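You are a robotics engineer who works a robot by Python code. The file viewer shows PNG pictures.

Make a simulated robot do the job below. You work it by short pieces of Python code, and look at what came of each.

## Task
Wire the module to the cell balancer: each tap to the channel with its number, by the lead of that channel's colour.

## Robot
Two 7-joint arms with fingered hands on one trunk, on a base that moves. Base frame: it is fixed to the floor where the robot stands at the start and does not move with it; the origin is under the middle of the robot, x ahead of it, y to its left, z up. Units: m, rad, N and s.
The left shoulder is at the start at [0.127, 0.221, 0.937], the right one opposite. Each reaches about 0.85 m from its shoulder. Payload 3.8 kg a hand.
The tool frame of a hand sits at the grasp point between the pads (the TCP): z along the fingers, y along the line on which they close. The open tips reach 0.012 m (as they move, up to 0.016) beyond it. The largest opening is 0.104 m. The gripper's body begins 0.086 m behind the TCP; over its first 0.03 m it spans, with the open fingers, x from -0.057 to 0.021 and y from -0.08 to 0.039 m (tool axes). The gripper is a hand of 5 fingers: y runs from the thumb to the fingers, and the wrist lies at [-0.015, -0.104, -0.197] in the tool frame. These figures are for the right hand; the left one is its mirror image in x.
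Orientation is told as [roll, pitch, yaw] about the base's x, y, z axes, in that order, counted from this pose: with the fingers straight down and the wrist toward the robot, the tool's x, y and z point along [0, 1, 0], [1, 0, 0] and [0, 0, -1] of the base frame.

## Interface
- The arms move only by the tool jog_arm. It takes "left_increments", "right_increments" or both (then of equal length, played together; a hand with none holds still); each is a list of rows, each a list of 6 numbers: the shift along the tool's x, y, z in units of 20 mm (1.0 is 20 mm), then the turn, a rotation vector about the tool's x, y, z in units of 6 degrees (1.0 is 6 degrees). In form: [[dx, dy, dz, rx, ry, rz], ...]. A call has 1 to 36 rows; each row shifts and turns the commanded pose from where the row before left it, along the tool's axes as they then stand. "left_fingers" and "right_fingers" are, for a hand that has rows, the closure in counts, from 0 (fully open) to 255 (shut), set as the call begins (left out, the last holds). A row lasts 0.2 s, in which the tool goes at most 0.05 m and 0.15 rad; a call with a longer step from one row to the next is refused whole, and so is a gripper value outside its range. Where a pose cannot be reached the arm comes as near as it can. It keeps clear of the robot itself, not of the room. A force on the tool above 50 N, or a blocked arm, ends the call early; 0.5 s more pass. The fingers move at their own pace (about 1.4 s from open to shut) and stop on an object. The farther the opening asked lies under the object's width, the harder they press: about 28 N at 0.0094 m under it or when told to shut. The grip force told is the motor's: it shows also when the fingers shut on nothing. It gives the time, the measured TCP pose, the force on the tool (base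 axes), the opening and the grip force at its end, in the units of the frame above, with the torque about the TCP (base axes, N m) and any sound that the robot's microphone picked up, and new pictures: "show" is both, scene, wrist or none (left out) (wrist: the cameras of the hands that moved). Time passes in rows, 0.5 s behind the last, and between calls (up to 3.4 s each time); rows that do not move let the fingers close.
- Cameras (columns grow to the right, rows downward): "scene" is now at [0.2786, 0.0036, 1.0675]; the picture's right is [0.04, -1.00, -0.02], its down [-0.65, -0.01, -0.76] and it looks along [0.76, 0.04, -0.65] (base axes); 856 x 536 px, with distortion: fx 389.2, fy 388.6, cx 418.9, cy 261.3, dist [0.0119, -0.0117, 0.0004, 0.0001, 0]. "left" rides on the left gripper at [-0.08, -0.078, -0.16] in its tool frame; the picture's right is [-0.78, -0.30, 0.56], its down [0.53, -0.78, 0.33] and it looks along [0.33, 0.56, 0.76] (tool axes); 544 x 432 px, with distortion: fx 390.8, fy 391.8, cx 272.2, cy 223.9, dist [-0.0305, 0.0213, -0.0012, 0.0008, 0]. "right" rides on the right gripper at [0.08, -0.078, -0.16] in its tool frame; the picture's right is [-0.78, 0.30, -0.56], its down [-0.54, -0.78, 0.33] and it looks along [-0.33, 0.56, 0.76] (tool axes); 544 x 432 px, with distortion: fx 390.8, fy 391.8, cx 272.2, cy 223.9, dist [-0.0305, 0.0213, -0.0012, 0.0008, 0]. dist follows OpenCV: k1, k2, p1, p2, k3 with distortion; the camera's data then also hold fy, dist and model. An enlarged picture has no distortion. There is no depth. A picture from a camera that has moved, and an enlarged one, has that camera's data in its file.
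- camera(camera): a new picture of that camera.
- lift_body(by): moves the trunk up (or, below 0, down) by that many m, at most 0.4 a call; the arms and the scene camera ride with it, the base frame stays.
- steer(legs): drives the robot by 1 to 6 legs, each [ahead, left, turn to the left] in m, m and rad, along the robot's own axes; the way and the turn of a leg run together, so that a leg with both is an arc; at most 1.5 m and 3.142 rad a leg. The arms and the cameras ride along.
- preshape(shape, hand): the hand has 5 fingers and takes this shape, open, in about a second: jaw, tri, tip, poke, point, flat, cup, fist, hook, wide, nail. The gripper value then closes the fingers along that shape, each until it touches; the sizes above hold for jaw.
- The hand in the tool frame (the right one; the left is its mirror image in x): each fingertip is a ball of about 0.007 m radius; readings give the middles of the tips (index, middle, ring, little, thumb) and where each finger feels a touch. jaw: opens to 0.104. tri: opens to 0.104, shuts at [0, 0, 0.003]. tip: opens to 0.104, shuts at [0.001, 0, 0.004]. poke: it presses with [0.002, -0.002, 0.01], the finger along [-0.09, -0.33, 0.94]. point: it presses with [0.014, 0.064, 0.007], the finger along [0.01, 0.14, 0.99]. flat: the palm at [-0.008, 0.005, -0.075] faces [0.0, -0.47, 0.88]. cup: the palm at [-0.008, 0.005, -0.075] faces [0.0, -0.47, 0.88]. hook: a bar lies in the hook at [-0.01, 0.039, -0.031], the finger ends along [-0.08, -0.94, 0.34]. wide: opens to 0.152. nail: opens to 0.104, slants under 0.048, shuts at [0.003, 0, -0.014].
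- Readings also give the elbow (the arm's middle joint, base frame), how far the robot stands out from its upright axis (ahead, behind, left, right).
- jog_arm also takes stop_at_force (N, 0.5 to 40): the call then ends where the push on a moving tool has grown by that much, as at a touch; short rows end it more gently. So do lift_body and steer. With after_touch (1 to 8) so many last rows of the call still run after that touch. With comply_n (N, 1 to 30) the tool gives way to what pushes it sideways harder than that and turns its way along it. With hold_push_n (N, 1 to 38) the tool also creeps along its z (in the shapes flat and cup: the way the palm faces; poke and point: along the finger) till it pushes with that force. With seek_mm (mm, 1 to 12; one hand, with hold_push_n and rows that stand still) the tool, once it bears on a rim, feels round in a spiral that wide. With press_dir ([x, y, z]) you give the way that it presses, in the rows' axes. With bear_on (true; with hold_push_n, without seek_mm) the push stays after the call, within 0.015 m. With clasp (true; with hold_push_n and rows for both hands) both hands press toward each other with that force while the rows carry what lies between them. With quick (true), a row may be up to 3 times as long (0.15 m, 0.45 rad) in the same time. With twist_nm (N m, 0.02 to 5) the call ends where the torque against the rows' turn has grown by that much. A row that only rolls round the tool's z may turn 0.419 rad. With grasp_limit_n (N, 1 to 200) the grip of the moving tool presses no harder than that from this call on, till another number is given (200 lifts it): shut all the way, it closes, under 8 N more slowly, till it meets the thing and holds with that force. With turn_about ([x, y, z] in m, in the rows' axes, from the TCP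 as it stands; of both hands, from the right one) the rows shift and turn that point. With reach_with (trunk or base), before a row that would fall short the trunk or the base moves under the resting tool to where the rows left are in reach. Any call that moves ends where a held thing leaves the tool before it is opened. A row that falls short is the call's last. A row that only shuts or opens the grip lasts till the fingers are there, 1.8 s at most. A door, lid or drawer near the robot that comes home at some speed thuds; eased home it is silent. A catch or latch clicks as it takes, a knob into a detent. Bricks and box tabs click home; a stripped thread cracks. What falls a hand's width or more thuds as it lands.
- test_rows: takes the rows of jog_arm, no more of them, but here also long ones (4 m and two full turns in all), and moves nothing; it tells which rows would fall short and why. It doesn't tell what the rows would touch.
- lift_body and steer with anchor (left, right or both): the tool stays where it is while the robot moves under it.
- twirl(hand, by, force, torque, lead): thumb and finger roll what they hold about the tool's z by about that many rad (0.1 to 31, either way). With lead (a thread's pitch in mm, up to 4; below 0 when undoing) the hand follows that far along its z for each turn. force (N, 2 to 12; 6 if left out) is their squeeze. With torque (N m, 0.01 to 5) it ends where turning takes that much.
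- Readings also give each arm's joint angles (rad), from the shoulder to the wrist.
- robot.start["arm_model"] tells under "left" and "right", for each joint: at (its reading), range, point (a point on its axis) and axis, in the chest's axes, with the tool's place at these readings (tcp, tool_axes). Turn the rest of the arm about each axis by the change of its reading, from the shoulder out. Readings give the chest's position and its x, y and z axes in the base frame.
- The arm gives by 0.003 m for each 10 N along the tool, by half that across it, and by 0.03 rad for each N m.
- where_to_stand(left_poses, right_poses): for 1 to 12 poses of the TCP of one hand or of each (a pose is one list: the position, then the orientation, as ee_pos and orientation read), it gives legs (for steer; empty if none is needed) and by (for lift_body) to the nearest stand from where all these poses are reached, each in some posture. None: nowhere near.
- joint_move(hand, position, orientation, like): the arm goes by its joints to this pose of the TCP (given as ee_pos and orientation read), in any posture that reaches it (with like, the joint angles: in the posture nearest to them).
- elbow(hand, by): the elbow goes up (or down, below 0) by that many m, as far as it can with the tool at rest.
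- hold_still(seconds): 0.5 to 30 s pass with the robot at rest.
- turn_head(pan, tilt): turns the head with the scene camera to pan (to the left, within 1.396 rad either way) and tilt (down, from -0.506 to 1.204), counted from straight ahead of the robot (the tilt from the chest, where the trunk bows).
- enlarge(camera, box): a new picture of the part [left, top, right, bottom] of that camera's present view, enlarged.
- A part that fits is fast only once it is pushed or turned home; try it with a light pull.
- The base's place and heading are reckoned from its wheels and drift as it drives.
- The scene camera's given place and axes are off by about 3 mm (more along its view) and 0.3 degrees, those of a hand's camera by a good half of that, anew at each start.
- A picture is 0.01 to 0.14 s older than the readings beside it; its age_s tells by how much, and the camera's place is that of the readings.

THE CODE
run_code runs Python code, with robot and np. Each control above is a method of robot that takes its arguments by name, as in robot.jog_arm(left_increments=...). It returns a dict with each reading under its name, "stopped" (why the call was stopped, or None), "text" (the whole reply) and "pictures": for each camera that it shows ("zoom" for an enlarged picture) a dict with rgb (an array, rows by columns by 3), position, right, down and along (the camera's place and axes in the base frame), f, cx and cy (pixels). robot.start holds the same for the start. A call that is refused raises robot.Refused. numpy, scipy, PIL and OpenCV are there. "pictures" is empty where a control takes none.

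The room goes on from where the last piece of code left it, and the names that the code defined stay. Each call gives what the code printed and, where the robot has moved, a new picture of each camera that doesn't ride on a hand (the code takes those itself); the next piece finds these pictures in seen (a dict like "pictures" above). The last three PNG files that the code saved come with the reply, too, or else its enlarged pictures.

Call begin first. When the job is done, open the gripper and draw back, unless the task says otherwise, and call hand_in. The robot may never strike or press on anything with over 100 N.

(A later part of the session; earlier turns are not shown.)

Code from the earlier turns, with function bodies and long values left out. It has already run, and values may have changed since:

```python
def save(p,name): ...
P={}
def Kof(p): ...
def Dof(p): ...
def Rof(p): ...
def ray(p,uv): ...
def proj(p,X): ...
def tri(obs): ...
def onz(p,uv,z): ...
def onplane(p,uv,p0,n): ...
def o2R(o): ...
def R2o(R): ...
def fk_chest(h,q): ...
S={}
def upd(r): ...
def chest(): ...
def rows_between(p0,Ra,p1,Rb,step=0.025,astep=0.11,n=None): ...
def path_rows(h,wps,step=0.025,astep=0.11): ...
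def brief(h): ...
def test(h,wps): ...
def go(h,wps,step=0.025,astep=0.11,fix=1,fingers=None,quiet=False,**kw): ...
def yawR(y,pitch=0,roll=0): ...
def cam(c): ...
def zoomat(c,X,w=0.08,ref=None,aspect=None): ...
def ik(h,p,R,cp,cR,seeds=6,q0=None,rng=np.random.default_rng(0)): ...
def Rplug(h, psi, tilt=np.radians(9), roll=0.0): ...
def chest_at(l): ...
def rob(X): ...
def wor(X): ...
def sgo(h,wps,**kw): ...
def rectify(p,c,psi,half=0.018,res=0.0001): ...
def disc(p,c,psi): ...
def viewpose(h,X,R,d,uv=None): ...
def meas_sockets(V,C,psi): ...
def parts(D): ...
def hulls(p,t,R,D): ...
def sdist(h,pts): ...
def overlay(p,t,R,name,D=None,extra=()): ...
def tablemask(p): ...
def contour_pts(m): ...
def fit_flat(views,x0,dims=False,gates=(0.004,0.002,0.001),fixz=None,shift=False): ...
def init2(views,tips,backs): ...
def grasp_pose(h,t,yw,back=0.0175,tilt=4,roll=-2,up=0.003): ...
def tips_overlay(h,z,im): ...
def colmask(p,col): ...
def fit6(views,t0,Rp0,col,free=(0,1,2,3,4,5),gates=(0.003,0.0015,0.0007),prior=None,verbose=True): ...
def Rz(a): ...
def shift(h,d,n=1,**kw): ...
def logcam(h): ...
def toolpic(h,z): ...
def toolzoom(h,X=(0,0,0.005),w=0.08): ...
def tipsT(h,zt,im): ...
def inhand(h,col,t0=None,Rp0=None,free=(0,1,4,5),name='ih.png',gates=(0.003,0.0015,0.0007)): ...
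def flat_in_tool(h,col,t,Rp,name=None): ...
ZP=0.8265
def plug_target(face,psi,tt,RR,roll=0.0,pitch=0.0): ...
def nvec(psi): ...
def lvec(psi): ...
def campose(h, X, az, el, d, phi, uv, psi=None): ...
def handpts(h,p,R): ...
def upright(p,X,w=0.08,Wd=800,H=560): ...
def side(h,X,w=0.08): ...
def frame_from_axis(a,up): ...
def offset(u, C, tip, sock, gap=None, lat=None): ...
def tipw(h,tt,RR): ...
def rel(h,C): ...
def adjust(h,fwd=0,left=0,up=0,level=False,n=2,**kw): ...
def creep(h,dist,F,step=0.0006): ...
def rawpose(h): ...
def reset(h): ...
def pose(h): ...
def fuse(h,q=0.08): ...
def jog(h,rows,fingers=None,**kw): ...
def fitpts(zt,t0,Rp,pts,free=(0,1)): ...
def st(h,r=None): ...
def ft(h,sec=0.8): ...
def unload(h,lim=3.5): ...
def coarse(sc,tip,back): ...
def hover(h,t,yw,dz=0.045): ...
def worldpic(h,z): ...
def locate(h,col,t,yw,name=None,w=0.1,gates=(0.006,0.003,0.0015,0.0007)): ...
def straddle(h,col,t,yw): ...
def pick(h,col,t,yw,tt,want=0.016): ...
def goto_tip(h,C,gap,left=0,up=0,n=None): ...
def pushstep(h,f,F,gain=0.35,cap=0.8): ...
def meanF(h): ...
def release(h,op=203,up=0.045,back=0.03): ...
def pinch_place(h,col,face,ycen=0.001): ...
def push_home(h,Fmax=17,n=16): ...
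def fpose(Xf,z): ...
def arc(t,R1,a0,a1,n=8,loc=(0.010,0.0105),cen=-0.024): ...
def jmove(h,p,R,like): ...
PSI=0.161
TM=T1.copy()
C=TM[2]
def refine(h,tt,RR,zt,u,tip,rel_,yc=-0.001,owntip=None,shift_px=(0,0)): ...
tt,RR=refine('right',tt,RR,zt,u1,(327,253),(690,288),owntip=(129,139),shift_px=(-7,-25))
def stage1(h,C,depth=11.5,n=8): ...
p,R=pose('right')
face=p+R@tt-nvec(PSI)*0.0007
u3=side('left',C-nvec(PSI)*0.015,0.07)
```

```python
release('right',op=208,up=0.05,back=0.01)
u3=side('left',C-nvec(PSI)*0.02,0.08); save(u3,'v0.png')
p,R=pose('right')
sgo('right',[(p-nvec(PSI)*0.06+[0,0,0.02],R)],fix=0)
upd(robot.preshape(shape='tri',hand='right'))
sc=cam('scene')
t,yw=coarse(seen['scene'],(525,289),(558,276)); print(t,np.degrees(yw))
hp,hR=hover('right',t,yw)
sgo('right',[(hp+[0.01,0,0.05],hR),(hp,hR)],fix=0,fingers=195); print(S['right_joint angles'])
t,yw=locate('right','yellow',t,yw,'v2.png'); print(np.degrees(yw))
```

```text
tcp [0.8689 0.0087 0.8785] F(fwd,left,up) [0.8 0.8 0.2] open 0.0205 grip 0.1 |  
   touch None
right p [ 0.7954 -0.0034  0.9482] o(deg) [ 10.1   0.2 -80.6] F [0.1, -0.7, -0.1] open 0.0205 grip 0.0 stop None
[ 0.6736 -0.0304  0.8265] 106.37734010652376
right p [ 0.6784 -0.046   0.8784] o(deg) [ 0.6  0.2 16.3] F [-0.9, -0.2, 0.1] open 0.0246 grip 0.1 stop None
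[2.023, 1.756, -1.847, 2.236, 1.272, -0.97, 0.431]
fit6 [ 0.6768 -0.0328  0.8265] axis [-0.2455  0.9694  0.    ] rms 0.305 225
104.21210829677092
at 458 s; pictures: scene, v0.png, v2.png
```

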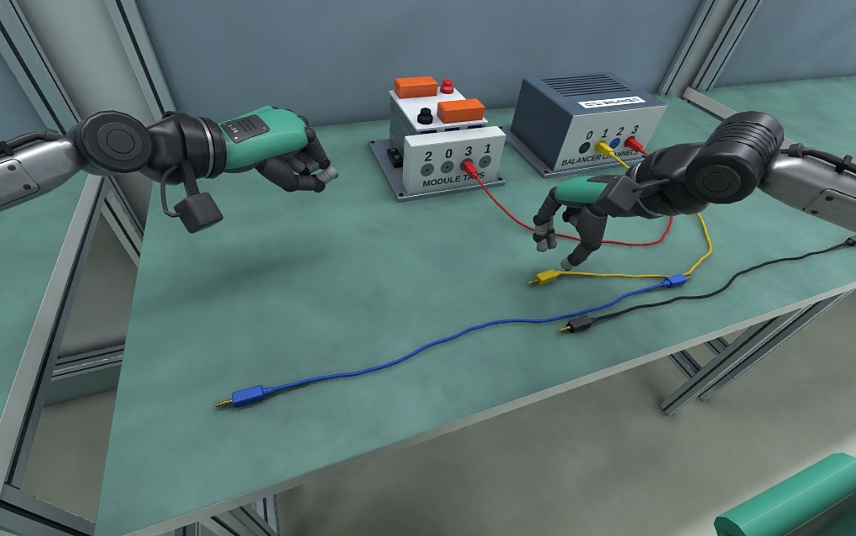

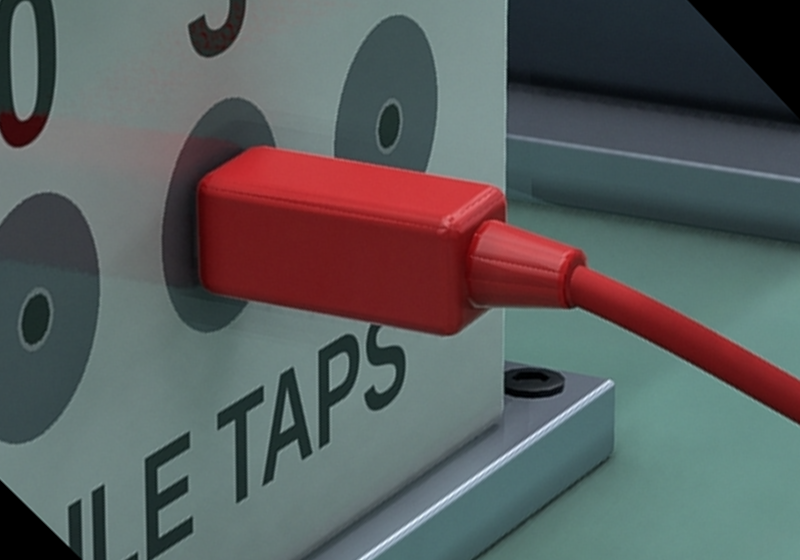

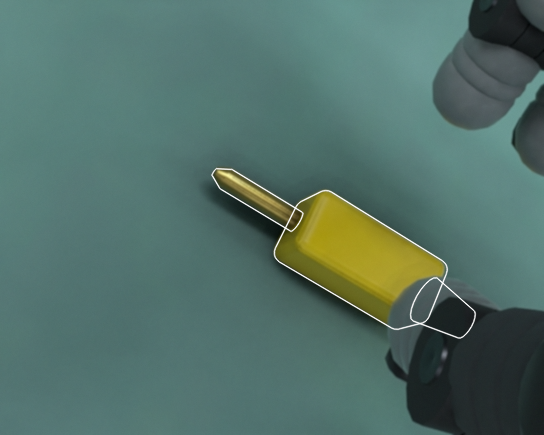

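```python
t,yw,tt,RR=straddle('right','yellow',t,yw)
assert abs(tt[0]-0.0155)<0.003 and abs(tt[1]+0.0015)<0.003 and abs(RR[1,0])<0.06
tt,RR,zt=pick('right','yellow',t,yw,tt,want=0.0165)
```

```text
fit6 [ 0.6771 -0.035   0.8265] axis [-0.2412  0.9705  0.    ] rms 0.301 263
right p [ 0.6821 -0.0499  0.8364] o(deg) [ 0.9  0.1 13.8] F [-0.7, 0.0, -0.6] open 0.0246 grip 0.0 stop None
flat in tool: face [15.9 -0.2 10.1] axis [1.    0.006 0.016]
[ 0.6834 -0.0507  0.8312] [[0.0091, 0.0082, 0.0027], [-0.0098, 0.0074, 0.0028], None, None, [0.0004, -0.0049, 0.0018]]
[ 0.6833 -0.0491  0.8311] [0.6, -0.9, 1.9] [None, [-0.0124, 0.0134, 0.0129], None, None, [0.0046, -0.0202, 0.0116]]
[ 0.6829 -0.0488  0.8311] 0.008 5.7 [[0.0073, 0.0057, 0.005], [-0.0091, 0.0065, 0.0042], None, None, [0.0011, -0.0097, 0.0065]]
flat in tool: face [16.5 -1.2  6.3] axis [ 0.999 -0.04   0.015]
right p [ 0.6836 -0.05    0.8716] o(deg) [ 1.   0.2 13.8] F [0.7, -0.1, -0.8] open 0.0072 grip 6.0 stop None
[[0.0084, 0.0065, 0.0036], [-0.0081, 0.006, 0.0037], None, None, [0.0002, -0.0073, 0.0033]]
in hand: face [16.2 -1.   6.2] tip [34.1 -2.   5. ] axis [ 0.996 -0.061 -0.064]
at 470 s; pictures: scene, v0.png, v1.png
```

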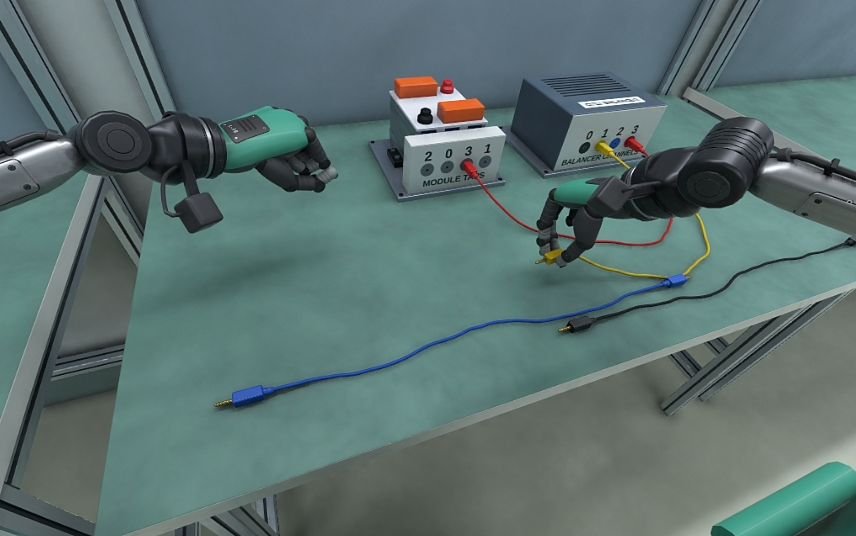

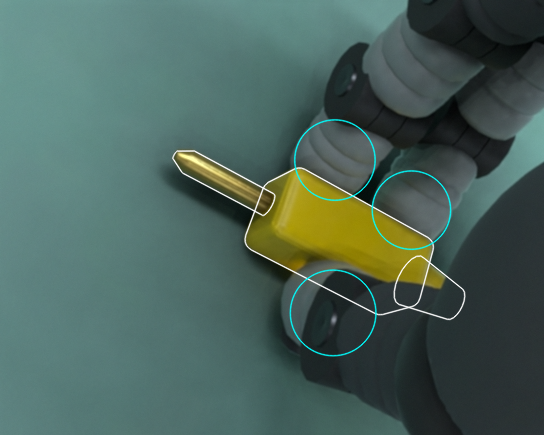

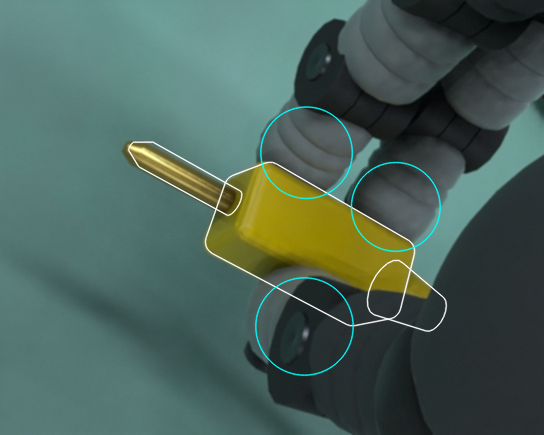

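```python
C=TM[3]
tp,tR=plug_target(C-nvec(PSI)*(0.018+0.035),PSI,tt,RR); print(tp)
wps=[(np.array([0.73,-0.05,0.905]),yawR(-0.3)),(tp-nvec(PSI)*0.04+[0,0,0.03],tR),(tp+[0,0,0.015],tR),(tp,tR)]
sgo('right',wps,step=0.015,astep=0.06,fix=0)
print(S['right_joint angles'],S['right_elbow'])
vpL,vRL=campose('left',C,np.radians(60),np.radians(21),0.44,np.radians(100),(344,150))
sgo('left',[(vpL,vRL)],fix=0)
jog('right',[[0]*6]*2)
tt,RR,zt=inhand('right','yellow',tt,RR,name='v1.png')
u1=side('left',C-nvec(PSI)*0.045,0.12); 
p,R=pose('right'); overlay(u1,p+R@tt,R@RR,'v2.png',extra=TM); save(u1,'v0.png'); print(proj(u1,C))
```

```text
[ 0.846  -0.0316  0.8809]
right p [ 0.8457 -0.0311  0.8806] o(deg) [ -3.6  -0.2 -83.9] F [0.9, -0.4, -0.3] open 0.008 grip 5.6 stop None
[1.864, 0.67, -1.766, 1.147, 1.143, -1.829, 2.014] [0.5499, -0.0906, 1.1092]
left p [0.8075 0.2198 0.9406] o(deg) [  8.4 -28.6 -63.1] F [0.8, -0.7, 0.8] open 0.0 grip 0.1 stop None
in hand: face [16.1 -1.4  6.2] tip [34.  -2.5  4.9] axis [ 0.995 -0.064 -0.07 ]
[138.217  234.5556]
at 478 s; pictures: scene, v1.png, v2.png, v0.png
```

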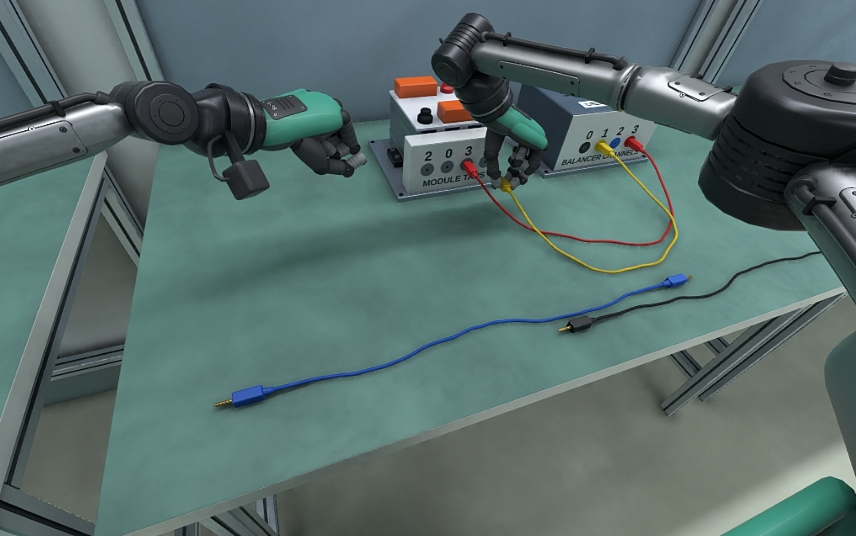

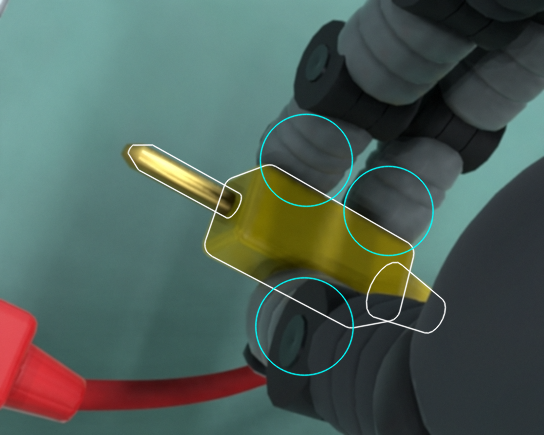

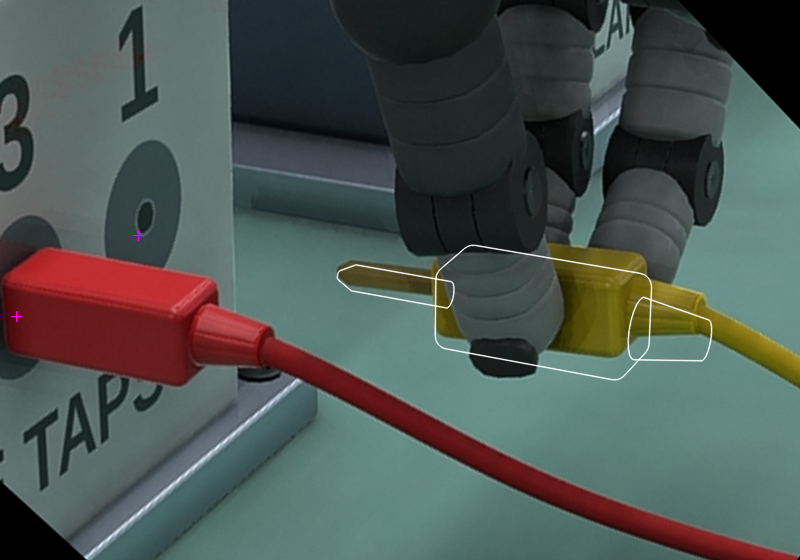

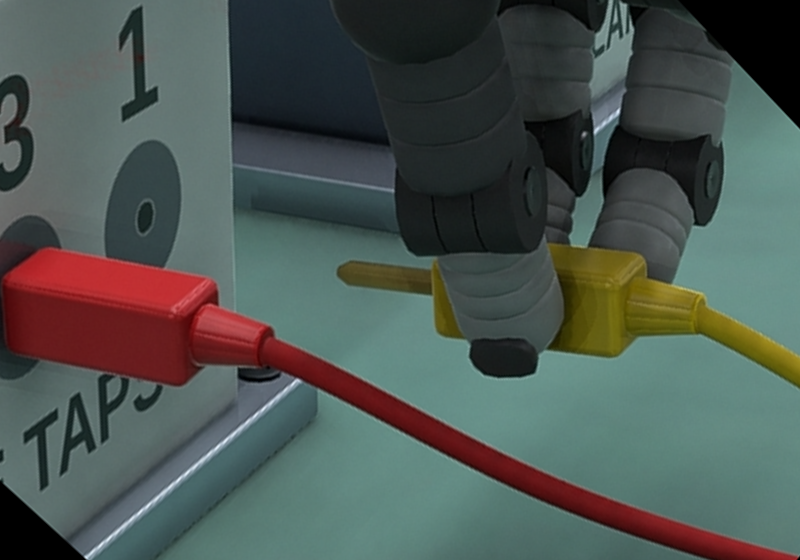

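```python
tt,RR=refine('right',tt,RR,zt,u1,(336,271),(701,313),yc=-0.0002,owntip=(122,152),shift_px=(7,-18))
print(offset(u1,C,(336,271),(145,216),lat=0)); rel('right',C)
goto_tip('right',C,15); rel('right',C)
goto_tip('right',C,6); rel('right',C)
u2=side('left',C-nvec(PSI)*0.008,0.06); save(u2,'v0.png')
```

```text
refined face [16.7 -1.8  6.6] axis [ 0.998 -0.062 -0.007] res [-0.5 -0.2  0.7 -0.2  0.  -0.2  0.3 -0.3 -0.8  0.9] | world yaw 0.3 pitch -3.2
[33.1988  0.     -3.6839]
model: gap 34.6 left 1.3 up -2.0  yaw 0.3 pitch -3.2 F(fwd,left,up) [-1.1  0.1 -0.3] open 0.008 | 
model: gap 15.0 left -0.0 up 0.3  yaw 0.0 pitch 0.1 F(fwd,left,up) [0.3 1.2 0.8] open 0.0068 | 
model: gap 6.1 left -0.6 up 0.1  yaw -0.1 pitch -0.0 F(fwd,left,up) [ 0.3 -0.  -0.8] open 0.0068 |
at 480 s; pictures: scene, v0.png
```

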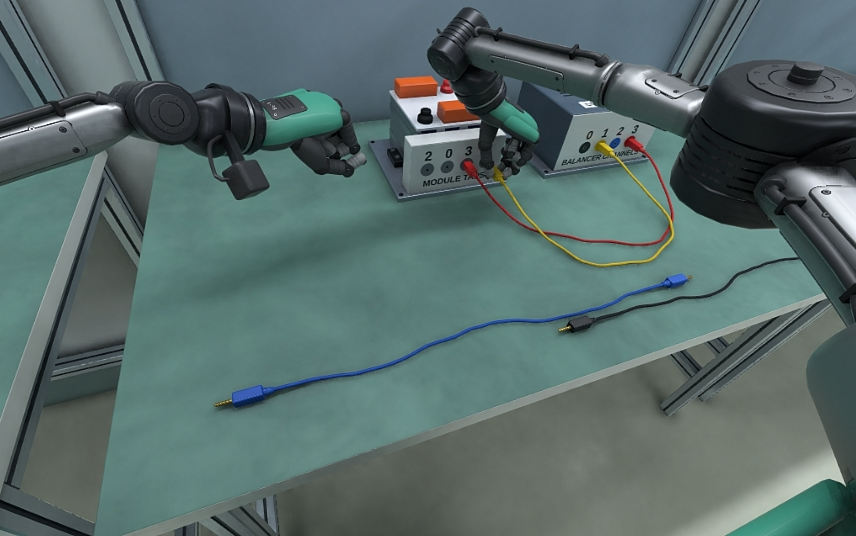

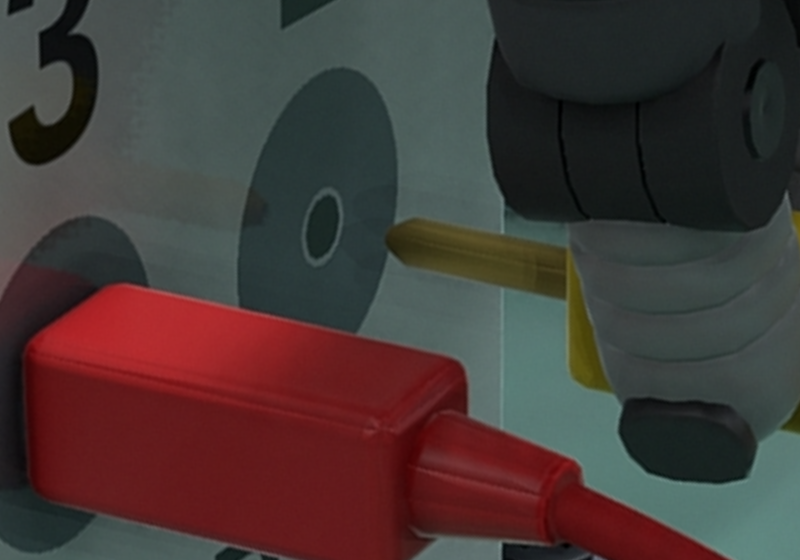

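```python
adjust('right',left=0.7,up=0.15)
r=creep('right',0.011,2.5); rel('right',C)
u3=side('left',C-nvec(PSI)*0.02,0.08); save(u3,'v0.png')
p,R=pose('right'); d=(p+R@(tt+RR[:,0]*0.018)-C)@nvec(PSI)*1000
if d>3 and not r['stopped']:
    stage1('right',C,depth=11)
    u3=side('left',C-nvec(PSI)*0.02,0.08); save(u3,'v1.png')
```

```text
model: gap -4.7 left 0.1 up 0.6  yaw -0.0 pitch 0.1 F(fwd,left,up) [-0.9  0.5  0.4] open 0.0065 | 
[-2.   0.2  0.3] 7.1 0.0065 
[-3.5  0.4  1.1] 5.7 0.0074 
[-1.8  0.2  0.4] 9.2 0.0074 
[-2.7  0.6  0.4] 10.7 0.0074 
[-2.5 -0.  -0.5] 11.6 0.0074 
[[0.0079, 0.0055, 0.004], [-0.0089, 0.0056, 0.0045], None, None, [-0.0005, -0.0074, 0.0025]]
at 494 s; pictures: scene, v0.png, v1.png
```

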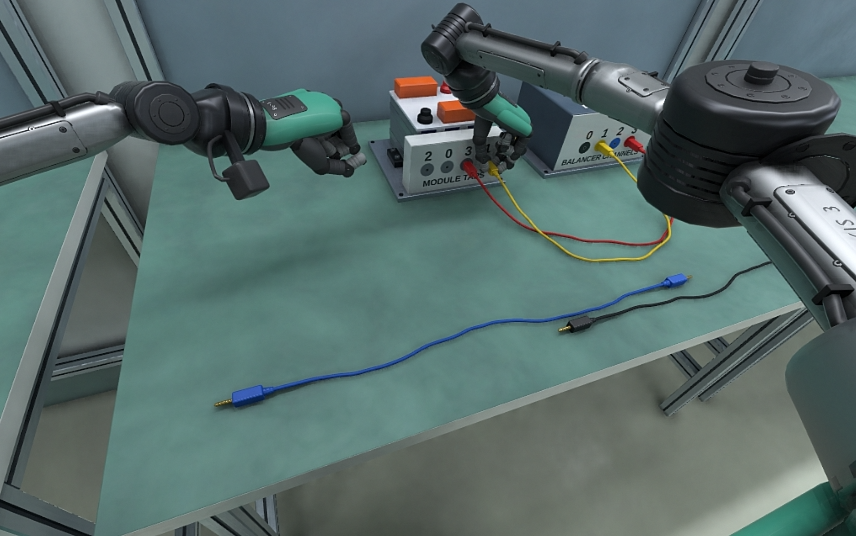

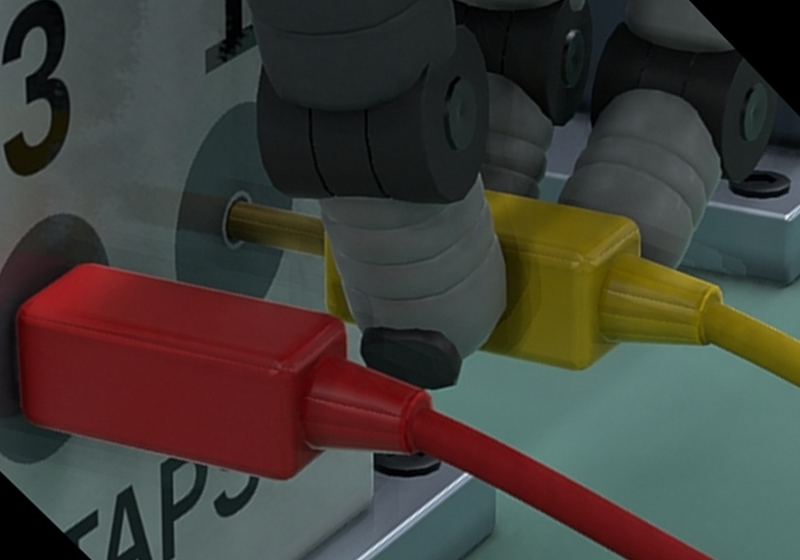

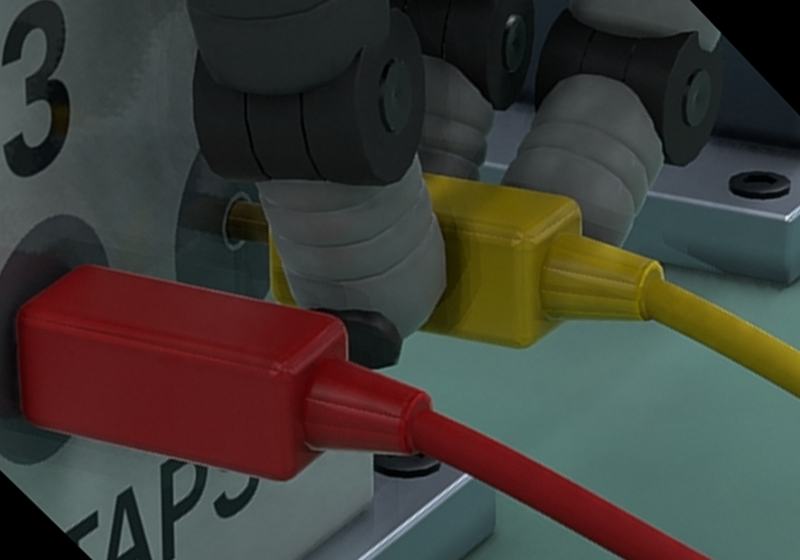

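```python
p,R=pose('right'); face=p+R@tt-nvec(PSI)*0.0007; print(Rz(PSI).T@(face-C)*1000); face[2]=0.874
release('right',op=210)
f2=pinch_place('right','yellow',face,ycen=0.0005)
u3=side('left',C-nvec(PSI)*0.028,0.08); save(u3,'v2.png')
```

```text
[-7.0278 -0.0936  0.9728]
tcp [ 0.8906 -0.0252  0.8814] F(fwd,left,up) [-0.6 -0.4 -0.3] open 0.0191 grip 0.0 |  
   touch None
fit6 [ 0.9062 -0.0223  0.874 ] axis [0.9924 0.123  0.    ] rms 0.216 322
  moved [-0.824  -0.3376  0.    ] yaw -2.2
fit6 [ 0.905  -0.0212  0.874 ] axis [0.9917 0.1288 0.    ] rms 0.268 322
  moved [-1.8007  0.9039  0.    ] yaw -1.8
at 507 s; pictures: scene, v0.png, v1.png, v2.png
```

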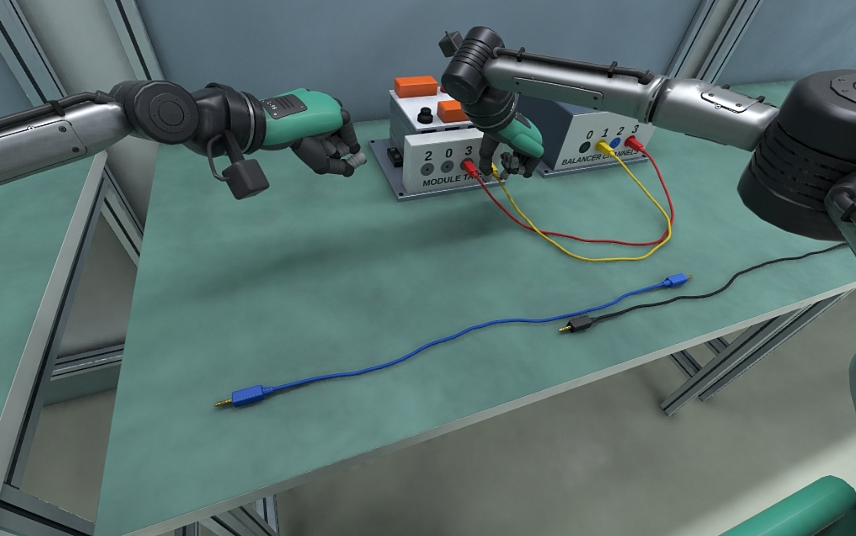

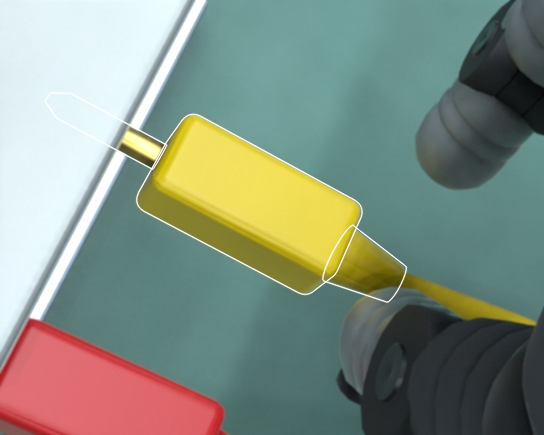

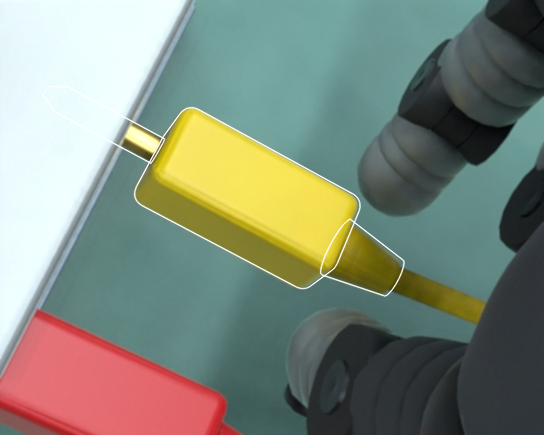

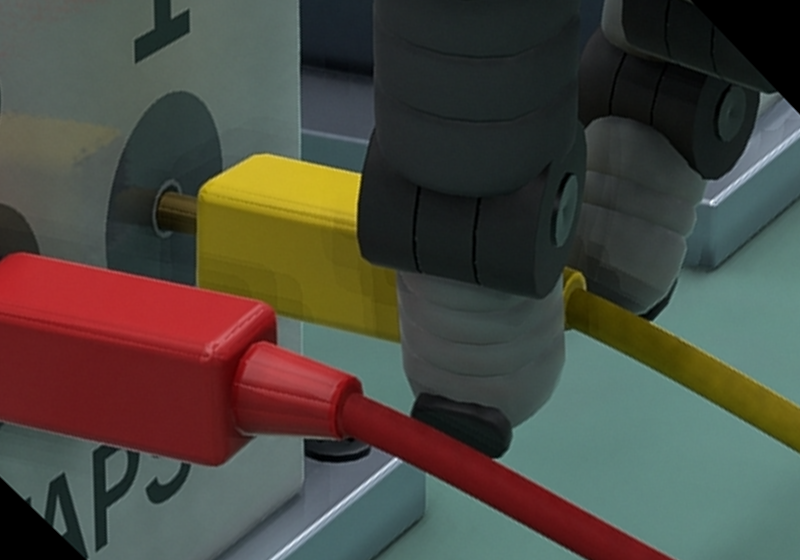

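```python
shift('right',-lvec(PSI)*0.0008)
push_home('right',n=22)
u3=side('left',C-nvec(PSI)*0.015,0.07); save(u3,'v2.png')
```

```text
tcp [ 0.866  -0.0268  0.8781] F(fwd,left,up) [-1.3 -0.8 -0.5] open 0.0002 grip 7.1 |  
   touch [[0.0026, 0.0041, 0.006], None, None, None, [0.0011, -0.0023, 0.0061]]
[-2.9 -0.2  0.2] [ 1.8 -1.   1.2] 
[-3.8 -0.9  0.6] [ 2.2 -1.1  1.2] 
[-5.7 -0.7  0.5] [ 2.1 -0.8  0.6] 
[-7.1 -1.1  0.6] [ 4.6 -1.5  0.8] 
[-9.  -0.8  0.2] [ 5.7 -2.7  0.9] 
[-9.5 -0.4  1. ] [ 6.1 -3.   2.1] 
[-10.2  -0.6   0.5] [ 6.3 -2.9  2.4] 
[-11.4  -0.5   1. ] [ 7.2 -2.4  0.8] 
[-7.9 -0.8  0.2] [ 9.6 -2.3  1.8] 
[-8.8 -0.5  1.3] [10.5 -2.2  0.6] 
[-10.7  -0.6   0.7] [10.9 -2.2  1.1] 
[-11.7  -0.5   0.2] [12.4 -3.1  1.1] 
[-14.8   0.3   0.9] [11.8 -2.6  2.1] 
[-15.5   1.5  -0.6] [12.  -3.1  2.5] 
[-19.    1.   -1.5] [13.2 -2.7  2.7] 
[-18.4  -0.9   0.8] [13.1 -2.1  2.2] 
[-19.4   0.1   1.1] [14.1 -2.9  3. ] 
[-17.1  -0.3  -0.1] [13.9 -2.8  3.3] 
[-17.3  -0.2   0.1] [13.9 -2.8  3.3] 
[[0.0031, 0.0056, 0.0044], None, None, None, [-0.0029, -0.0031, 0.004]]
at 542 s; pictures: scene, v2.png
```

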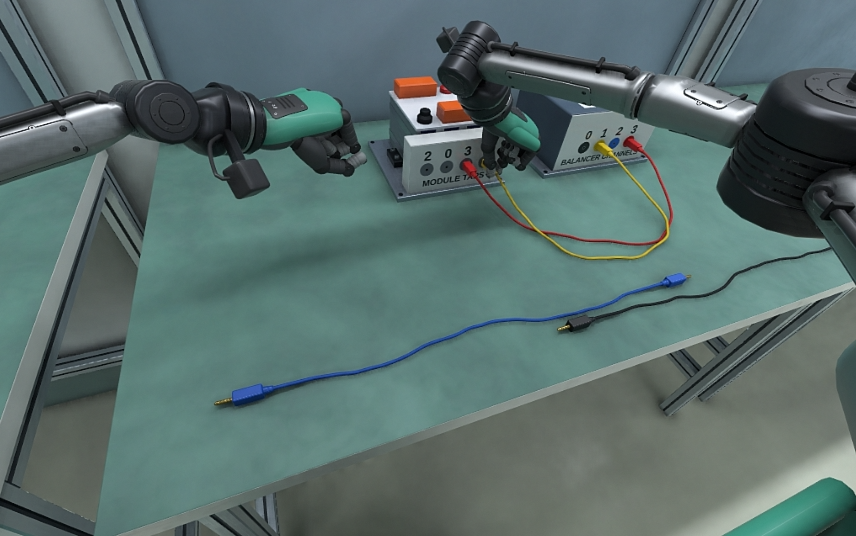

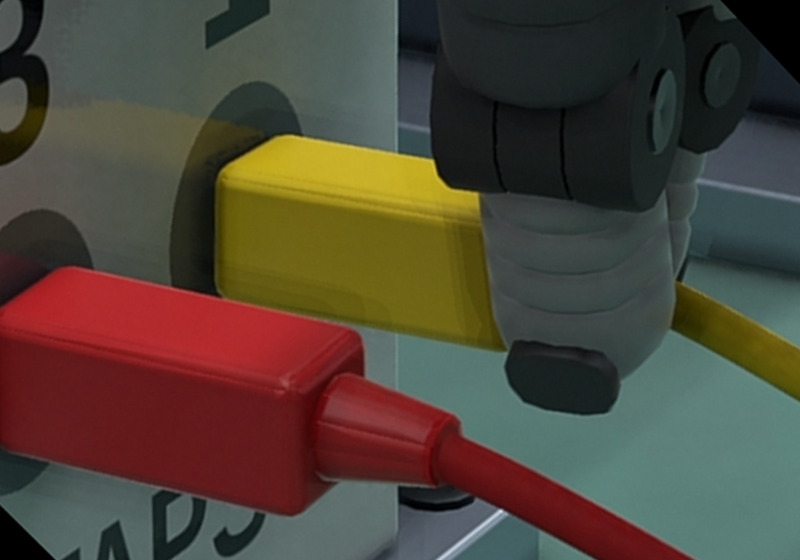

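```python
release('right',op=212,up=0.05,back=0.01)
u3=side('left',C-nvec(PSI)*0.02+lvec(PSI)*0.015,0.1); save(u3,'v0.png')
SITE_L=dict(base=S['robot x, y, heading'],TM=TM.copy(),PSI=PSI)
p,R=pose('right')
sgo('right',[(p-nvec(PSI)*0.05+[0,0,0.05],R),(wor([0.52,-0.33,1.08]),yawR(PSI-0.2))],fix=0)
sgo('left',[(wor([0.55,0.2,1.06]),vRL),(wor([0.52,0.33,1.08]),yawR(PSI+0.2))],fix=0)
print(S['left_joint angles'],S['right_joint angles'])
r=upd(robot.steer(legs=[[-0.05,0,0],[0,-0.97,0]])); print(r['stopped'],S['robot x, y, heading'],S['stands out'])
reset('left');reset('right')
r=upd(robot.turn_head(pan=0.15,tilt=0.75)); P['d3']=r['pictures']['scene']
```

```text
tcp [ 0.8749 -0.0273  0.8808] F(fwd,left,up) [-0.  -0.2  0.3] open 0.0186 grip 0.0 |  
   touch None
right p [ 0.7424 -0.0125  1.0802] o(deg) [ 0.1 -0.1 -1.9] F [0.0, -0.3, 0.6] open 0.0186 grip 0.0 stop None
left p [0.6435 0.6396 1.0802] o(deg) [-0.1 -0.2 20.7] F [0.1, 0.4, -0.1] open 0.0 grip 0.0 stop None
[1.932, 1.271, -1.211, 1.927, 1.307, -1.599, 0.806] [2.222, 1.297, -1.538, 1.915, 1.384, -1.515, 0.784]
None [0.2741, -0.7371, 0.161] [0.564, 0.352, 0.563, 0.56]
at 567 s; pictures: scene, v0.png
```

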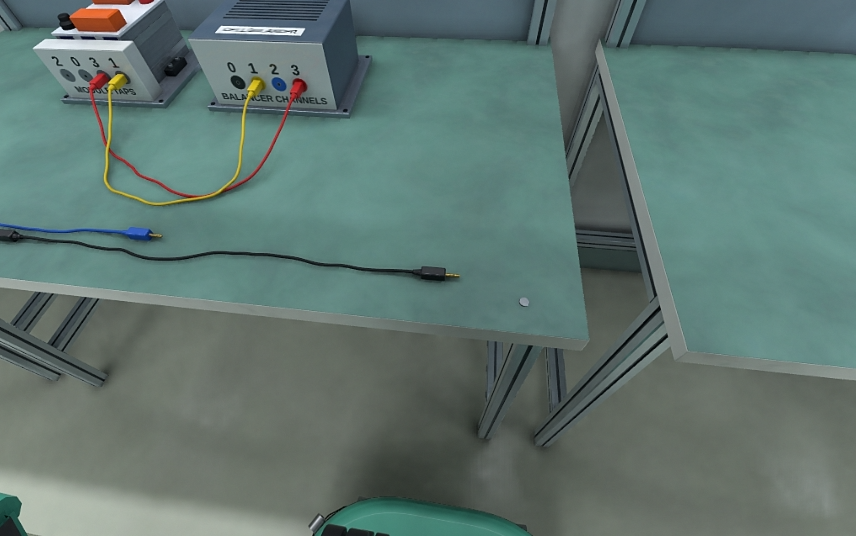

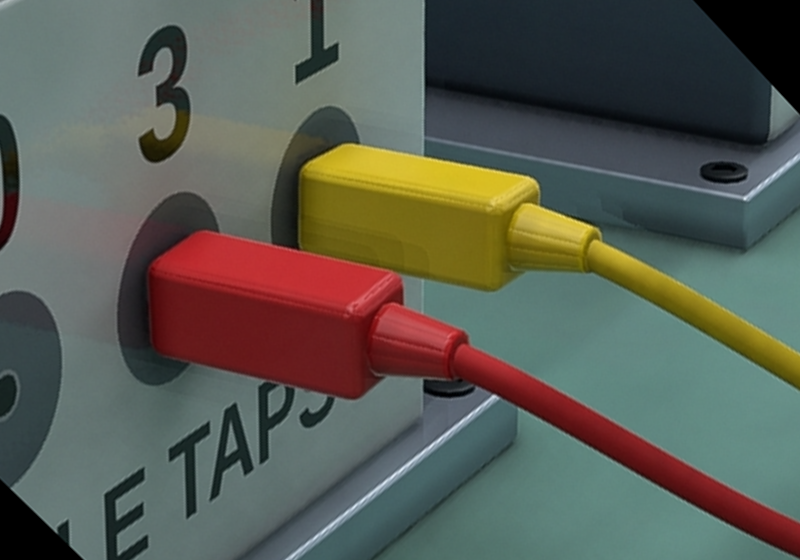

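```python
p=P['d3']
for n,uv,z in [('leg',(484,438),0),('leg2',(540,446),0),('edgeL',(0,278),0.82),('edgeR',(588,341),0.82),('c0',(238,82),0.874),('c2',(279,84),0.874),('blue',(138,234),ZP),('black',(433,274),ZP)]:
    print(n,rob(onz(p,uv,z)))
th=S['robot x, y, heading'][2]
cp,cR=chest()
for n,uv in [('blue',(138,234)),('black',(433,274))]:
  for dx in [0,-0.05]:
    X=onz(p,uv,ZP)+nvec(th)*dx; X[2]=0.832
    s_,q=ik('left',X,yawR(th),cp,cR,2,q0=S['left_joint angles']); print(n,dx,round(s_,2),q.round(2),rob(cp+cR@fk_chest('left',q)[2][3]))
    print(test('left',[(X+[0,0,0.15],yawR(th)),(X,yawR(th))]).split('\n')[0])
```

```text
leg [ 0.4275 -0.1047  0.    ]
leg2 [ 0.4284 -0.2628  0.    ]
edgeL [0.3575 0.5921 0.82  ]
edgeR [ 0.3659 -0.1334  0.82  ]
c0 [0.7389 0.4099 0.874 ]
c2 [0.7395 0.3381 0.874 ]
blue [0.4429 0.4443 0.8265]
black [0.4276 0.0435 0.8265]
blue 0 0.44 [-0.28  0.95  0.62  2.08  1.04 -1.22  0.11] [0.0194 0.4678 0.9481]
every row is in reach
blue -0.05 0.3 [ 1.11  2.03 -1.3   2.21  1.34 -0.51  0.4 ] [-0.0082  0.4938  1.1678]
every row is in reach
black 0 0.21 [ 1.66  0.7  -1.71  2.3   0.73 -1.52  1.67] [0.3095 0.3854 1.0666]
every row is in reach
black -0.05 0.07 [ 1.73  0.68 -1.8   2.45  0.73 -1.59  1.82] [0.3137 0.3811 1.081 ]
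every row is in reach
at 567 s; pictures: scene
```

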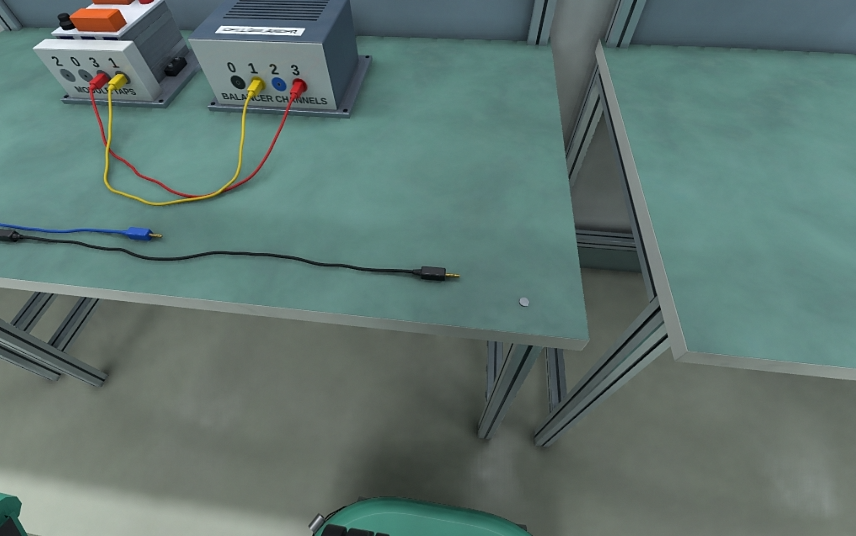

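```python
r=upd(robot.steer(legs=[[0.052,0.01,0]])); print(r['stopped'],S['robot x, y, heading'])
reset('left');reset('right')
r=upd(robot.turn_head(pan=0.35,tilt=0.62)); sc=r['pictures']['scene']
th=S['robot x, y, heading'][2]
c0g=onz(P['d3'],(238,82),0.874); c2g=onz(P['d3'],(279,84),0.874); print(c0g,c2g)
cc=c2g*0.75+c0g*0.25
P['bal2']=zoomat('scene',cc,0.2); save(P['bal2'],'v0.png')
upd(robot.preshape(shape='tri',hand='left')); jog('left',[[0]*6]*6,fingers=195)
cands=[viewpose('left',cc,yawR(th+yw,pt),d) for yw,pt,d in [(0.76,0,0.33),(0.2,0.0,0.33),(-0.3,-0.2,0.35)]]
V=[]
for i in [2,1,0]:
    print(rob(cands[i][0]))
    sgo('left',[cands[i]],fix=0); jog('left',[[0]*6]*2)
    z=worldpic('left',zoomat('left',cc,0.18)); V.append(z); save(z,'v%d.png'%len(V))
```

```text
None [0.3266, -0.7154, 0.158]
[ 0.9378 -0.2139  0.874 ] [ 0.9499 -0.2846  0.874 ]
[0.5712 0.4706 0.9755]
left p [ 0.8173 -0.1622  0.9752] o(deg) [  0.1 -11.5  -8.4] F [-0.7, -0.7, -0.3] open 0.025 grip 0.1 stop None
[0.5586 0.4081 0.9855]
left p [ 0.8153 -0.2234  0.986 ] o(deg) [-0.2  0.3 21. ] F [0.2, -0.8, 0.2] open 0.025 grip 0.1 stop None
[0.5441 0.3325 0.9855]
left p [ 0.8119 -0.3009  0.9849] o(deg) [ 0.2 -0.5 52.5] F [-0.3, -0.4, 0.0] open 0.025 grip 0.1 stop None
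at 580 s; pictures: scene, v1.png, v2.png, v3.png
```

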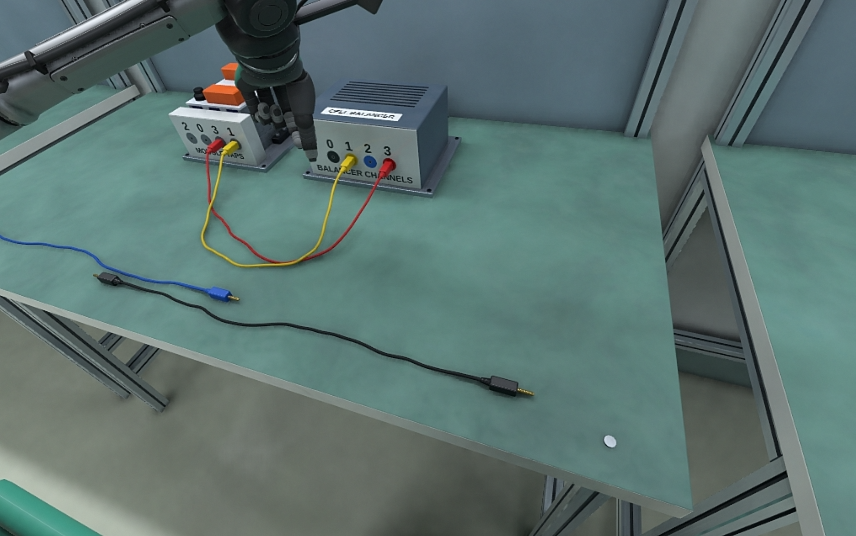

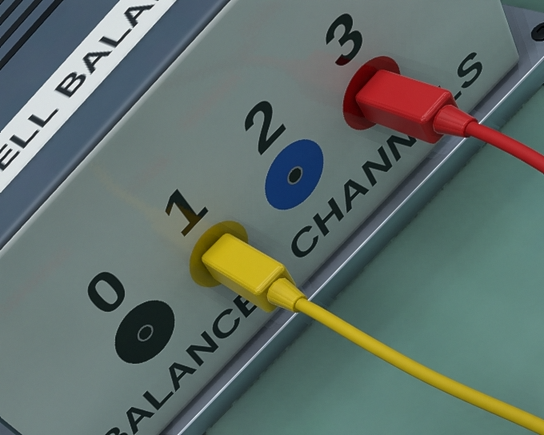

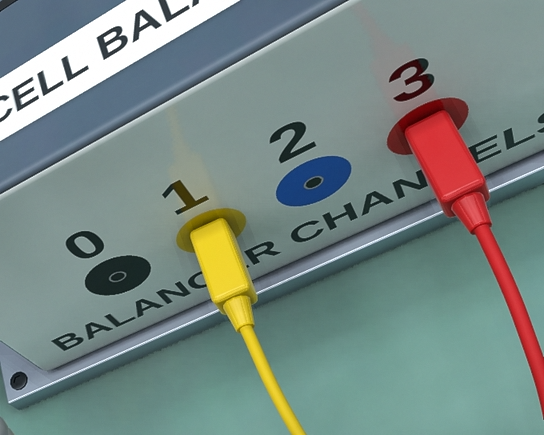

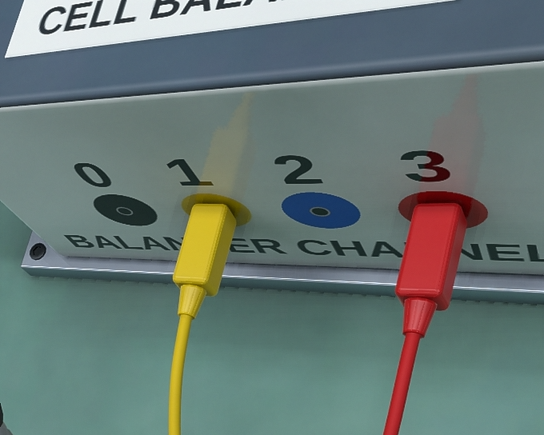

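```python
Cm=meas_sockets(V,np.array([c0g,c2g]),0.168)
a=np.array([onz(V[i],uv,0.874) for i,uv in enumerate([(145,332),(117,276),(123,211)])]); b=np.array([onz(V[i],uv,0.874) for i,uv in enumerate([(295,175),(314,183),(319,212)])])
print(a,b,np.arctan2(-(a-b)[:,0],(a-b)[:,1]))
PSI=float(np.mean(np.arctan2(-(a-b)[:,0],(a-b)[:,1]))); print(PSI)
c0n=a.mean(0); CB=np.array([(a.mean(0)+b.mean(0))/2+lvec(PSI)*0.036*(1-i) for i in range(4)]); CB[:,2]=0.874; print(CB)
t,yw=coarse(seen['scene'],(240,300),(205,290)); print(t,np.degrees(yw))
hp,hR=hover('left',t,yw)
sgo('left',[(hp+[0.01,0,0.06],hR),(hp,hR)],fix=0,fingers=195); print(S['left_joint angles'],S['left_elbow'])
t,yw=locate('left','blue',t,yw,'v2.png'); print(np.degrees(yw))
```

```text
[ 0.939  -0.2115  0.8764] [0.615  0.6393 0.1008] [11.7272 11.7786 11.8491]
[ 0.9519 -0.2819  0.8758] [0.7033 0.7574 0.1487] [11.7131 11.7677 11.7918]
psi 0.1815420284804235 pitch 0.07153952689442472
[[ 0.942  -0.2111  0.874 ]
 [ 0.9396 -0.2108  0.874 ]
 [ 0.9395 -0.2093  0.874 ]] [[ 0.9543 -0.2822  0.874 ]
 [ 0.9516 -0.2822  0.874 ]
 [ 0.9523 -0.281   0.874 ]] [0.1722 0.1664 0.176 ]
0.17153777565364217
[[ 0.9404 -0.2106  0.874 ]
 [ 0.9465 -0.2461  0.874 ]
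 [ 0.9527 -0.2816  0.874 ]
 [ 0.9588 -0.3171  0.874 ]]
[ 0.6426 -0.2443  0.8265] -81.16500744416923
left p [ 0.6394 -0.2291  0.8775] o(deg) [-1.3  0.1  8.9] F [0.5, -0.7, 0.0] open 0.025 grip 0.0 stop None
[1.684, 2.056, -1.599, 2.267, 1.391, -0.834, 0.276] [0.2043, -0.2389, 1.1096]
fit6 [ 0.6465 -0.2412  0.8265] axis [ 0.1684 -0.9857  0.    ] rms 0.168 240
-80.30743859665031
at 583 s; pictures: scene, v2.png
```

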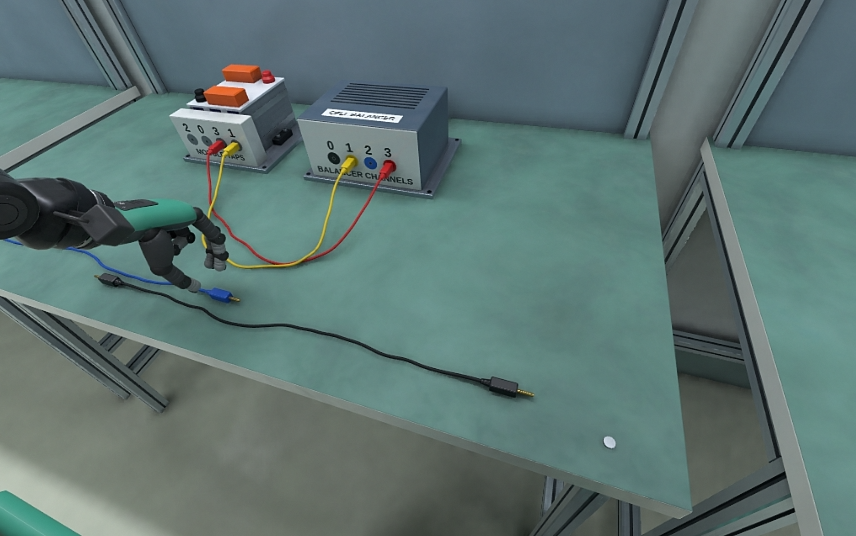

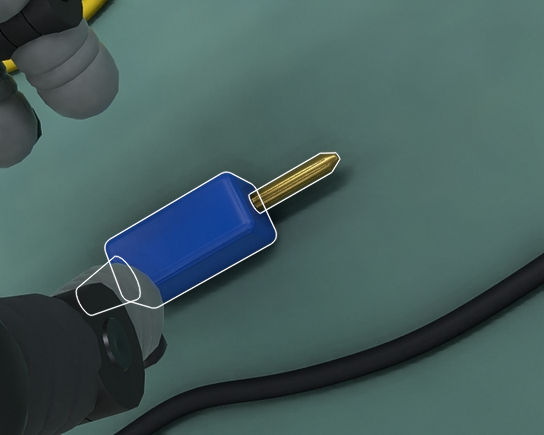

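```python
z=worldpic('left',zoomat('left',t,0.1))
print([((onz(z,uv,0.823)-t)@Rz(yw)*1000).round(0) for uv in [(150,420),(200,397),(250,388),(350,365)]])
t,yw,tt,RR=straddle('left','blue',t,yw)
assert abs(tt[0]+0.0155)<0.003 and abs(tt[1]+0.0015)<0.003 and abs(RR[1,0])<0.06
tt,RR,zt=pick('left','blue',t,yw,tt,want=0.016)
```

```text
[array([-40., -21.,  -4.]), array([-29., -21.,  -4.]), array([-19., -24.,  -4.]), array([ -0., -29.,  -4.])]
fit6 [ 0.6444 -0.2428  0.8265] axis [ 0.173  -0.9849  0.    ] rms 0.2 267
left p [ 0.6427 -0.2273  0.8366] o(deg) [-1.5  0.1  9.9] F [0.3, -0.2, 0.4] open 0.025 grip 0.0 stop None
flat in tool: face [-14.5   0.3  10.4] axis [-1.    -0.006  0.022]
[ 0.644  -0.2261  0.8325] [None, [0.0135, 0.0142, 0.011], None, None, [-0.0032, -0.0198, 0.0121]]
[ 0.6443 -0.2252  0.8322] [-1.2, 0.6, 6.5] [None, None, None, None, [-0.0035, -0.0205, 0.0116]]
[ 0.6445 -0.2257  0.8318] 0.0056 6.7 [[-0.0084, 0.0079, 0.0043], [0.0088, 0.0069, 0.0055], None, None, [-0.0005, -0.0087, 0.0061]]
flat in tool: face [-16.6   1.4   6.4] axis [-0.997 -0.077  0.026]
left p [ 0.6444 -0.2268  0.8714] o(deg) [-1.5  0.1  9.9] F [0.1, -0.4, -0.6] open 0.0057 grip 6.2 stop None
[[-0.0086, 0.0079, 0.0035], [0.0079, 0.0071, 0.0036], None, None, [0.0001, -0.006, 0.0047]]
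in hand: face [-15.8   3.    6.2] tip [-33.8   3.5   5.6] axis [-0.999  0.031 -0.031]
at 595 s; pictures: scene, v0.png, v1.png
```

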